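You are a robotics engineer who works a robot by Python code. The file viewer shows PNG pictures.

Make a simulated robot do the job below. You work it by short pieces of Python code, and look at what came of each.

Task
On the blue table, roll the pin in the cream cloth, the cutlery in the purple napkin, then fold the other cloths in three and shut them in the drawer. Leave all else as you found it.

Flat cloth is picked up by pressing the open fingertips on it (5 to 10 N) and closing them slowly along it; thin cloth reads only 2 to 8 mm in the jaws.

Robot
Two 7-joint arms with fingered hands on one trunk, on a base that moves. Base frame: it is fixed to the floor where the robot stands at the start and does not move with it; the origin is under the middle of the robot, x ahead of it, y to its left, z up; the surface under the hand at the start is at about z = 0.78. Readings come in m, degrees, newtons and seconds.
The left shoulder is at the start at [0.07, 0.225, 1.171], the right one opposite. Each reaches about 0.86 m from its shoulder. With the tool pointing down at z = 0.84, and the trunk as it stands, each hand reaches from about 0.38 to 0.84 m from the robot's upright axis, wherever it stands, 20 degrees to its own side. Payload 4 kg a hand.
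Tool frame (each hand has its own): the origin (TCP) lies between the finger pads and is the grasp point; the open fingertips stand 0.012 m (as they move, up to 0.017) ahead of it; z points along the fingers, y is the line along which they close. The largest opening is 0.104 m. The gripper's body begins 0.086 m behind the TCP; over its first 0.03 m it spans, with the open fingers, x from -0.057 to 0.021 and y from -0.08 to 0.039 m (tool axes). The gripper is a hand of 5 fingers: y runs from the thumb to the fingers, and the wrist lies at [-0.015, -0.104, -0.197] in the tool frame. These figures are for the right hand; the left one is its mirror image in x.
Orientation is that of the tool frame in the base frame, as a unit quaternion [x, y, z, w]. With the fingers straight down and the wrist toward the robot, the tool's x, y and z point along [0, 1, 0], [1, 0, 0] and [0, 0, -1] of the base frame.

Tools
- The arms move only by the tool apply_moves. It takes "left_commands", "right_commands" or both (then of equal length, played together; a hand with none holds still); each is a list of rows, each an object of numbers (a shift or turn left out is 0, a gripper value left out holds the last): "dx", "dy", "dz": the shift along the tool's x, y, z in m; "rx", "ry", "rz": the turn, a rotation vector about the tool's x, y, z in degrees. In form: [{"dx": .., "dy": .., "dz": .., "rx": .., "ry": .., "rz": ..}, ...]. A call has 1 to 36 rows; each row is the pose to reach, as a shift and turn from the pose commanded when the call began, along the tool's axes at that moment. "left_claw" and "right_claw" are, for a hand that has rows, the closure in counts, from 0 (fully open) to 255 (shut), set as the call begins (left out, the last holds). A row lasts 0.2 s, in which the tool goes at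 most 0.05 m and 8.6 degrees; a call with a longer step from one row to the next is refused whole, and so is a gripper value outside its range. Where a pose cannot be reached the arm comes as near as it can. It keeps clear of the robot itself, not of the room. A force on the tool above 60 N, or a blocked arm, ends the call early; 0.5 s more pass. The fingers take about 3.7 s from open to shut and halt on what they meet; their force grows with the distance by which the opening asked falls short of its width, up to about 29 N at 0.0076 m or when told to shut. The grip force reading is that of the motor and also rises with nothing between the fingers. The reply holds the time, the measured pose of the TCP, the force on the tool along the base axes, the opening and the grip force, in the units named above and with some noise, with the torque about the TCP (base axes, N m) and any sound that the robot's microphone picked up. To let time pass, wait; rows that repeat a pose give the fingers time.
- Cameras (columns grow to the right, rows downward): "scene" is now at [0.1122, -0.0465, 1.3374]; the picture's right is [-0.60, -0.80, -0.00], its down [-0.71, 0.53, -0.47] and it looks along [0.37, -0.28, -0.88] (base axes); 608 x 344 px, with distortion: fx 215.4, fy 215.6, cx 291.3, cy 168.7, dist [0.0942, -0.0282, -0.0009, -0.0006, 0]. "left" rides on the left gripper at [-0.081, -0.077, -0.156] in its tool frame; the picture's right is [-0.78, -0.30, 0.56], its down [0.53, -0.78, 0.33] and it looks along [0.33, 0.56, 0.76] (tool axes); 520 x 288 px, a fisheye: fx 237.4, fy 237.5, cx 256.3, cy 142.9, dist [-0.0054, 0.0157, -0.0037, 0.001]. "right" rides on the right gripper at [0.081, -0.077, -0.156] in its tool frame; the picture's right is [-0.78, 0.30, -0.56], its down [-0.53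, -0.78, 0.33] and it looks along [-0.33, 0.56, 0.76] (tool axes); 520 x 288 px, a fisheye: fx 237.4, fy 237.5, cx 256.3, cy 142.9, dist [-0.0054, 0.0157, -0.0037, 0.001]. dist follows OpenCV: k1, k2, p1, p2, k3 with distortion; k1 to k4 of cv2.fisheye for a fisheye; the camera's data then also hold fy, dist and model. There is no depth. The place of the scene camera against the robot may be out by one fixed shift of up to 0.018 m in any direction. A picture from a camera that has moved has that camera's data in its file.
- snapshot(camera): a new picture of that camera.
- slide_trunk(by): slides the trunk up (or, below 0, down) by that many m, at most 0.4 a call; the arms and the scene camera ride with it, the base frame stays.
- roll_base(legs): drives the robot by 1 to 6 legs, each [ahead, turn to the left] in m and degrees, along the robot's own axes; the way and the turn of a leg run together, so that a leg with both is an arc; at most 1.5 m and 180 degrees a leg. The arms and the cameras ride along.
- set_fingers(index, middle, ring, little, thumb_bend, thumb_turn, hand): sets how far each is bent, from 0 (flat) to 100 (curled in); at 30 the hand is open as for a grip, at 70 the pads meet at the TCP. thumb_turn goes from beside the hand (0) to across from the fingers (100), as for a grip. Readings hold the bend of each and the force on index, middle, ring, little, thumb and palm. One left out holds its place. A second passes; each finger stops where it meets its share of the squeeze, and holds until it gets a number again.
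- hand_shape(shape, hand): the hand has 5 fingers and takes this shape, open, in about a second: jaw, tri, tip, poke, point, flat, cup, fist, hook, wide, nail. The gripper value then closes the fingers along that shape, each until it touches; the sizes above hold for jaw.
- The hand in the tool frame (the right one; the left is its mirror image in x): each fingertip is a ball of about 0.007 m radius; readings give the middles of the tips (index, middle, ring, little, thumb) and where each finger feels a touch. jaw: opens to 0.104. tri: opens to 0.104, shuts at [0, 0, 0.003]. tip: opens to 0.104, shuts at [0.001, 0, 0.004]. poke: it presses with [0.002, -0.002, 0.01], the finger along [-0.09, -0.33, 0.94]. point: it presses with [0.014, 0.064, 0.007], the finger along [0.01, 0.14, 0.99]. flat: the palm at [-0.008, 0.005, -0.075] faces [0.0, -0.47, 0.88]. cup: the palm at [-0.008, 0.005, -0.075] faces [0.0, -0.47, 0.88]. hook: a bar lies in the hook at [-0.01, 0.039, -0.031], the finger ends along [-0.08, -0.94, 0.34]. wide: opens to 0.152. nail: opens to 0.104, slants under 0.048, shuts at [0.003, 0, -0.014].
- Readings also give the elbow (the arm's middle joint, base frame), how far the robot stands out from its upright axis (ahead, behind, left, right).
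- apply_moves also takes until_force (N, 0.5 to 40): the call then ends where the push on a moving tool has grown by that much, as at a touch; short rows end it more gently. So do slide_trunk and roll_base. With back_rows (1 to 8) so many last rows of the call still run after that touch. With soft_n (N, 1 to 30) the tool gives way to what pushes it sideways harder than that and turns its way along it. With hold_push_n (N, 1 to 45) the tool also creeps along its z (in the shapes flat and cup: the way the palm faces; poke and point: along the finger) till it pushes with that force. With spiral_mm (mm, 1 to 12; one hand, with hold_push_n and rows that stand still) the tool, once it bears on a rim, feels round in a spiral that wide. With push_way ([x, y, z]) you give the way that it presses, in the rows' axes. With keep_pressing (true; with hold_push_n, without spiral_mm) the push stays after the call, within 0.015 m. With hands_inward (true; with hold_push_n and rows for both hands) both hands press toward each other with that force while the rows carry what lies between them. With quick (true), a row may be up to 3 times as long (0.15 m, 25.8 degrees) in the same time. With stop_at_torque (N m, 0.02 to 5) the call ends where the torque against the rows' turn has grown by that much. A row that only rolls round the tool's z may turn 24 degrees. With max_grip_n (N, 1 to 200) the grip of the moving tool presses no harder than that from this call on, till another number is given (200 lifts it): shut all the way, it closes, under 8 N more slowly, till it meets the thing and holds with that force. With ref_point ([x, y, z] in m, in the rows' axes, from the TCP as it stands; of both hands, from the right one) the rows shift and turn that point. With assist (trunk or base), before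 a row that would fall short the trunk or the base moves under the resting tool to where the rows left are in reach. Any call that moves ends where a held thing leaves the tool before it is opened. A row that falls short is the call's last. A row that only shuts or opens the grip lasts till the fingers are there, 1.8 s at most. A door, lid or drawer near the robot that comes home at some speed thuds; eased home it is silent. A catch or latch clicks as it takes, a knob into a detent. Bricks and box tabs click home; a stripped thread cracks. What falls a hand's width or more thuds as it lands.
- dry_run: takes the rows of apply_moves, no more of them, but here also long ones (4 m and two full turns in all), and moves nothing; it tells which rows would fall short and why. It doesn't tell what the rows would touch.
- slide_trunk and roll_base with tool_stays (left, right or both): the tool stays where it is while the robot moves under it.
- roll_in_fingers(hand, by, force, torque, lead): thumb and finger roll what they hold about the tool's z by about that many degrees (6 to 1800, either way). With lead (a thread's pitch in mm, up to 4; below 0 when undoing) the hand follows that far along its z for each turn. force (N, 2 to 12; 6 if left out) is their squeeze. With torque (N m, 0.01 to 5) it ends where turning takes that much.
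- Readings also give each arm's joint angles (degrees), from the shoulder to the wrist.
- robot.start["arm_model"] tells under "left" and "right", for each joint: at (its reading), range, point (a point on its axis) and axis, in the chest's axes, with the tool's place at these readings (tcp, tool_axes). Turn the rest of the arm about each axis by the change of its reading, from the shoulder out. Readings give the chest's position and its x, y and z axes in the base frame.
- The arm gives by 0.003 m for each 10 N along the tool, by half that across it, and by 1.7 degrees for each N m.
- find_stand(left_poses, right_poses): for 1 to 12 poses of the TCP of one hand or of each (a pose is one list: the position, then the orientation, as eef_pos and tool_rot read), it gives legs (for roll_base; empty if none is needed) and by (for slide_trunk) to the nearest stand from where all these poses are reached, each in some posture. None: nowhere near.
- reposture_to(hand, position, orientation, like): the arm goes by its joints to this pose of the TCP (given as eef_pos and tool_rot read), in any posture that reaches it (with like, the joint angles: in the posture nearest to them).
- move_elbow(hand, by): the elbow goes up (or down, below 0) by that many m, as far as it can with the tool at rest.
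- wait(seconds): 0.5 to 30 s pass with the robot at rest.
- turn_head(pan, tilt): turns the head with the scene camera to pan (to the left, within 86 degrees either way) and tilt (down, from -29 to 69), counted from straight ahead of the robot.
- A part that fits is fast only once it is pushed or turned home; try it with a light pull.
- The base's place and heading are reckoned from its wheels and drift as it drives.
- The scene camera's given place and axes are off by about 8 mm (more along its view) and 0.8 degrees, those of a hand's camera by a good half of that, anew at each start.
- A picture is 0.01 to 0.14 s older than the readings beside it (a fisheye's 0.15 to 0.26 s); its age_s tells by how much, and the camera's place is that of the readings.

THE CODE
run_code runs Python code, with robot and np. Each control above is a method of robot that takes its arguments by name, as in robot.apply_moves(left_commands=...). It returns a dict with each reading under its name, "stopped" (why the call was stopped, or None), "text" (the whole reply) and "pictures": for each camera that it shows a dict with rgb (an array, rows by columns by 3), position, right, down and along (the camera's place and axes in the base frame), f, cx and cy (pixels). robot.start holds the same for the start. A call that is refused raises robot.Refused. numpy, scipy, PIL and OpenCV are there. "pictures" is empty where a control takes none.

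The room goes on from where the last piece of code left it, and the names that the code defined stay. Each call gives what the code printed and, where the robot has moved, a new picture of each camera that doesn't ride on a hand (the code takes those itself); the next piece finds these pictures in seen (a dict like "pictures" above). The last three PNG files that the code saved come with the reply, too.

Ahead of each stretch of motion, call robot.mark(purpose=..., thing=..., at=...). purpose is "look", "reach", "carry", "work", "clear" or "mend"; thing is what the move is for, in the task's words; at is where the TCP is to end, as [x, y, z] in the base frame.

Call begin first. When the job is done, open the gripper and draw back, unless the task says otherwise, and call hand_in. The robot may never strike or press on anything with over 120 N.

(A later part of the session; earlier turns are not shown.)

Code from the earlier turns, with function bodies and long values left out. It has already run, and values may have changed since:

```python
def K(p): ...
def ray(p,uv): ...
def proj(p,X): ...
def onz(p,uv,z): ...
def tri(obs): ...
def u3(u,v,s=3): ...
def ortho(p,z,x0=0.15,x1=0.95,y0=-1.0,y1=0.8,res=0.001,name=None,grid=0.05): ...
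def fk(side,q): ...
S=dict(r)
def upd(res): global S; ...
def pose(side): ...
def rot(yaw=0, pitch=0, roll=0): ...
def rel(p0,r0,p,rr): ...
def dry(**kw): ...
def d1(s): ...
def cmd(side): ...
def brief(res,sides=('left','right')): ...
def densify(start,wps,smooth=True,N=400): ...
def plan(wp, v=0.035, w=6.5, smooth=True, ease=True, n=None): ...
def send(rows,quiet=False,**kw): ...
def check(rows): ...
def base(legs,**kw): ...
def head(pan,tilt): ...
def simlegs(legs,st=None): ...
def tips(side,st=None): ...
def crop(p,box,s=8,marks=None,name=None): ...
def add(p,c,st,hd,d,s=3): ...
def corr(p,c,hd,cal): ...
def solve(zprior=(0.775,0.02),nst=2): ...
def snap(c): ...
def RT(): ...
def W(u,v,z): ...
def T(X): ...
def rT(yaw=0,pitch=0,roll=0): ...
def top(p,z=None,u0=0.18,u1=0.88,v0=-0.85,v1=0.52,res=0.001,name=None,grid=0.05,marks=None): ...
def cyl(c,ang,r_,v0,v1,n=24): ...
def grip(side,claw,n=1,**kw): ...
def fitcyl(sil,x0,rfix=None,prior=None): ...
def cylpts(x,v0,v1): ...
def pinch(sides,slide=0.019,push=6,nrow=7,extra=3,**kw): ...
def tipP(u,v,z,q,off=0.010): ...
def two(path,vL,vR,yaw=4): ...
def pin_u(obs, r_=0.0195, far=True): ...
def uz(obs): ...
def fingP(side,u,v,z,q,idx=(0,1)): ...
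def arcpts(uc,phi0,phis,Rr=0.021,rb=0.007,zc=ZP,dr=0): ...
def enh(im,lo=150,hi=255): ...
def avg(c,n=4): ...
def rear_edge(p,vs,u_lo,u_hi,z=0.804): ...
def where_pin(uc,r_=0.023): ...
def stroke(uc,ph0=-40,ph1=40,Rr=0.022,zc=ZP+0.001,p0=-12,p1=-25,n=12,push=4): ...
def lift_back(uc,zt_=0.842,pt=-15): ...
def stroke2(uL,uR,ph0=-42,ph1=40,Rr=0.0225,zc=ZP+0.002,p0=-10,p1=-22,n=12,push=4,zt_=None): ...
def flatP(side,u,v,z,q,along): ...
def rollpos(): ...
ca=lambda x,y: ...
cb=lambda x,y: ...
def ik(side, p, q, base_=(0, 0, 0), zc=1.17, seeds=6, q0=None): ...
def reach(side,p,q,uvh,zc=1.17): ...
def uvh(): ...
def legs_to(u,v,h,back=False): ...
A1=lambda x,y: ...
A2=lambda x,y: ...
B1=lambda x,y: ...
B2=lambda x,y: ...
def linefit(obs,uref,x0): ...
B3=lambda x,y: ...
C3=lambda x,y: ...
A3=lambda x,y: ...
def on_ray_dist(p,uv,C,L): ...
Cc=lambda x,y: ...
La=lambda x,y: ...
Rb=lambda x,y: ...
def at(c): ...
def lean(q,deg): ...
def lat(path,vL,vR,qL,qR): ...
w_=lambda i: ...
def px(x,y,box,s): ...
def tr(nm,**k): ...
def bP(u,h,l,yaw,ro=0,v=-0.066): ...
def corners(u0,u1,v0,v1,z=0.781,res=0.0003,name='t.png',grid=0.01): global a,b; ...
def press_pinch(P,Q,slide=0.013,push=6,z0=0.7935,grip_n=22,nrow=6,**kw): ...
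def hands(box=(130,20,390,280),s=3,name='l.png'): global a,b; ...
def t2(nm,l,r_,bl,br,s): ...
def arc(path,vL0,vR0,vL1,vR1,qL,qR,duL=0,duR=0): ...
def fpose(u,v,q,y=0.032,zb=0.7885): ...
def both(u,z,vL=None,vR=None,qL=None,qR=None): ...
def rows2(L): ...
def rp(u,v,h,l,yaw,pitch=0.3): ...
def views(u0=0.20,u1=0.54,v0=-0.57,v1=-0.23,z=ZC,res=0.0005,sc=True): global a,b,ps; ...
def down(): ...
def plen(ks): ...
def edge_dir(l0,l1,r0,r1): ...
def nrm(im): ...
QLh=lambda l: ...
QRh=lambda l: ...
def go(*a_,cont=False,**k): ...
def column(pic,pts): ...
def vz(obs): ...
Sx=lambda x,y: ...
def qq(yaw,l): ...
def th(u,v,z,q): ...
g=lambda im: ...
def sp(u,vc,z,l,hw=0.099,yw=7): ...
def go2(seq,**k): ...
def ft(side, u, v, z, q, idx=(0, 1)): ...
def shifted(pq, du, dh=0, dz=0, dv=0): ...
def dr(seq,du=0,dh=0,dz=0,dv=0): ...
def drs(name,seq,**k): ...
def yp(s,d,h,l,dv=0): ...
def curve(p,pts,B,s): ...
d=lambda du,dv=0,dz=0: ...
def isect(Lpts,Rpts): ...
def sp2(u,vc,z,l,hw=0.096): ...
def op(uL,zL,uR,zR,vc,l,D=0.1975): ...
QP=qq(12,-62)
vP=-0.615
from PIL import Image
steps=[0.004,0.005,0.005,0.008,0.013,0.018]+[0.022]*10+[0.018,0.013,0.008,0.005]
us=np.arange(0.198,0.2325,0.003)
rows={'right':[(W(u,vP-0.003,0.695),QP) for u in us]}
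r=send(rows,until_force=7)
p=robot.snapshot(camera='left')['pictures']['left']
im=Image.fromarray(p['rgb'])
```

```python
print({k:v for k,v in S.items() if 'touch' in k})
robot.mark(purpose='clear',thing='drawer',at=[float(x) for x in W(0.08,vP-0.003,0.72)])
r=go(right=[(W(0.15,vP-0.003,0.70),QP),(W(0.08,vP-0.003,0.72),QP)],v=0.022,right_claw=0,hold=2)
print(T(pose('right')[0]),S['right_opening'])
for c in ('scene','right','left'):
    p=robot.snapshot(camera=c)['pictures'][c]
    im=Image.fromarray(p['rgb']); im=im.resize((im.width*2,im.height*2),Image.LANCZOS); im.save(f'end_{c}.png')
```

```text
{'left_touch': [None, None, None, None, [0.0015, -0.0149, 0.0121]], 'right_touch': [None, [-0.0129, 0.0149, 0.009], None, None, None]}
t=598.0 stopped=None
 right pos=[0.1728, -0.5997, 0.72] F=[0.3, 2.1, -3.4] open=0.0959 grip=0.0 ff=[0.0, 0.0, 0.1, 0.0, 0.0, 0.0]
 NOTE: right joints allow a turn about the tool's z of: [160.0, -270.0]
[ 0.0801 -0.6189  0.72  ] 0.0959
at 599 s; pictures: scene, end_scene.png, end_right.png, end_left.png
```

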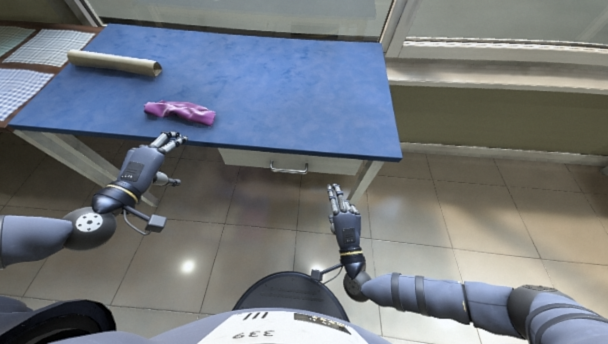

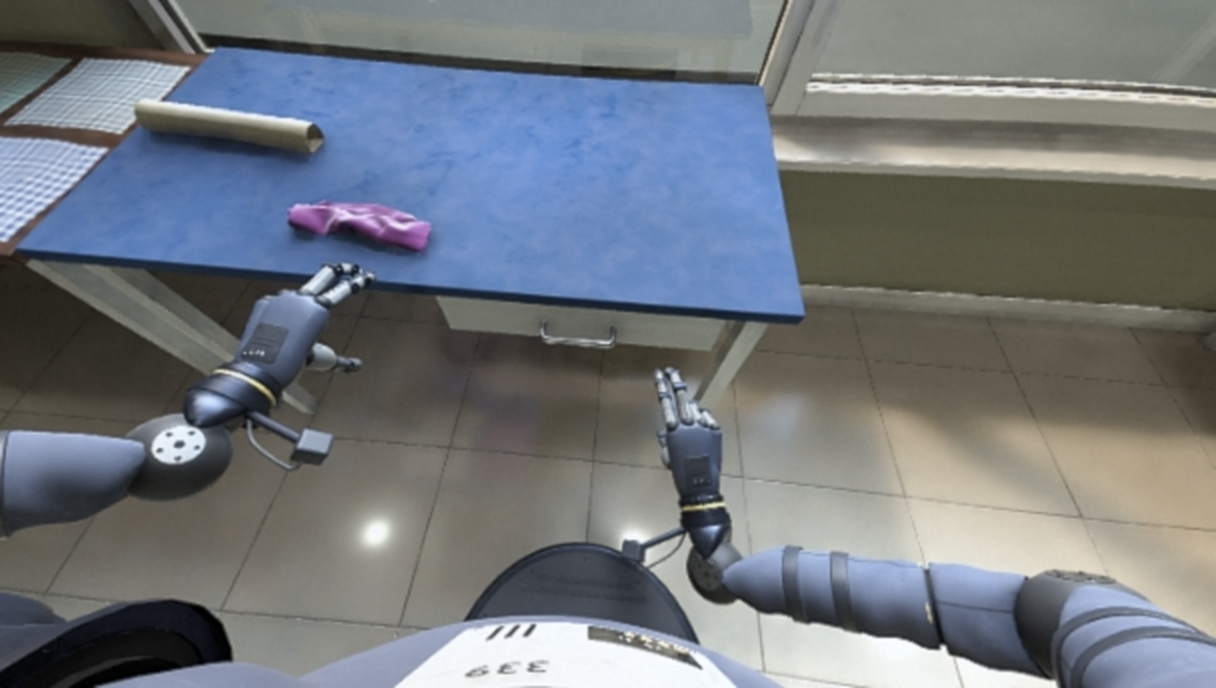

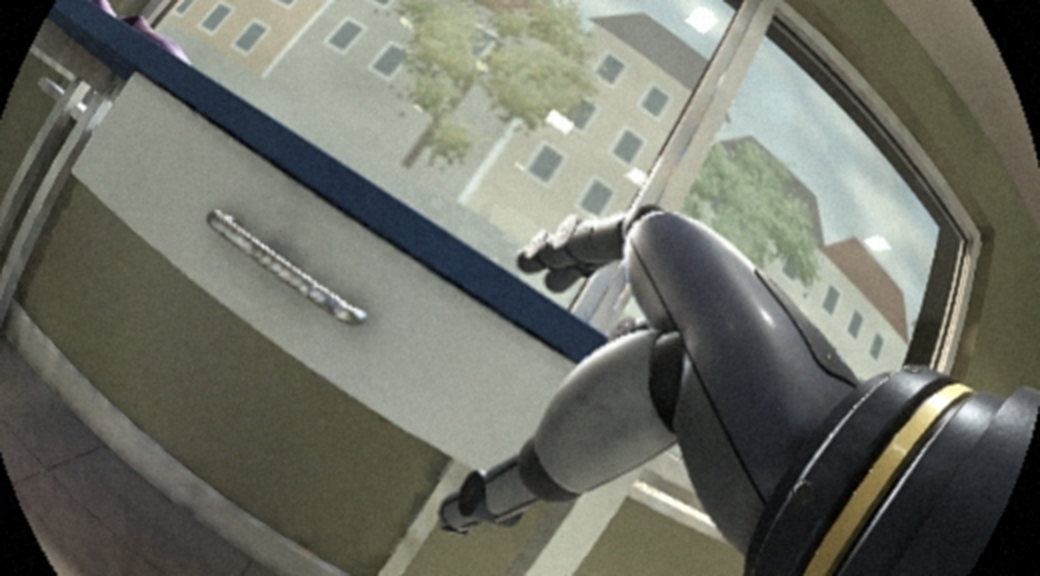

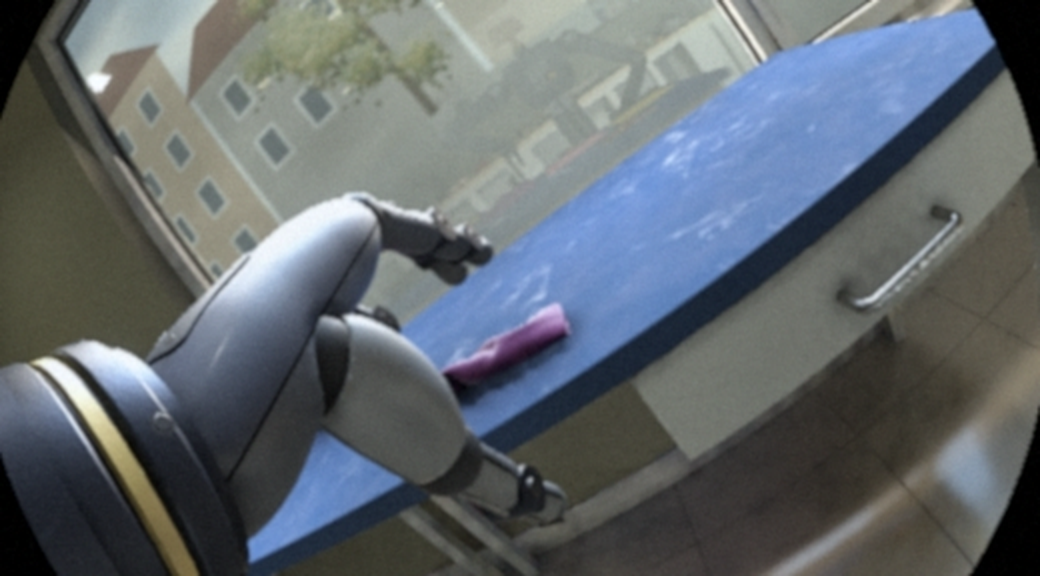

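Request:
hand_in()

```text
Handed in.
```

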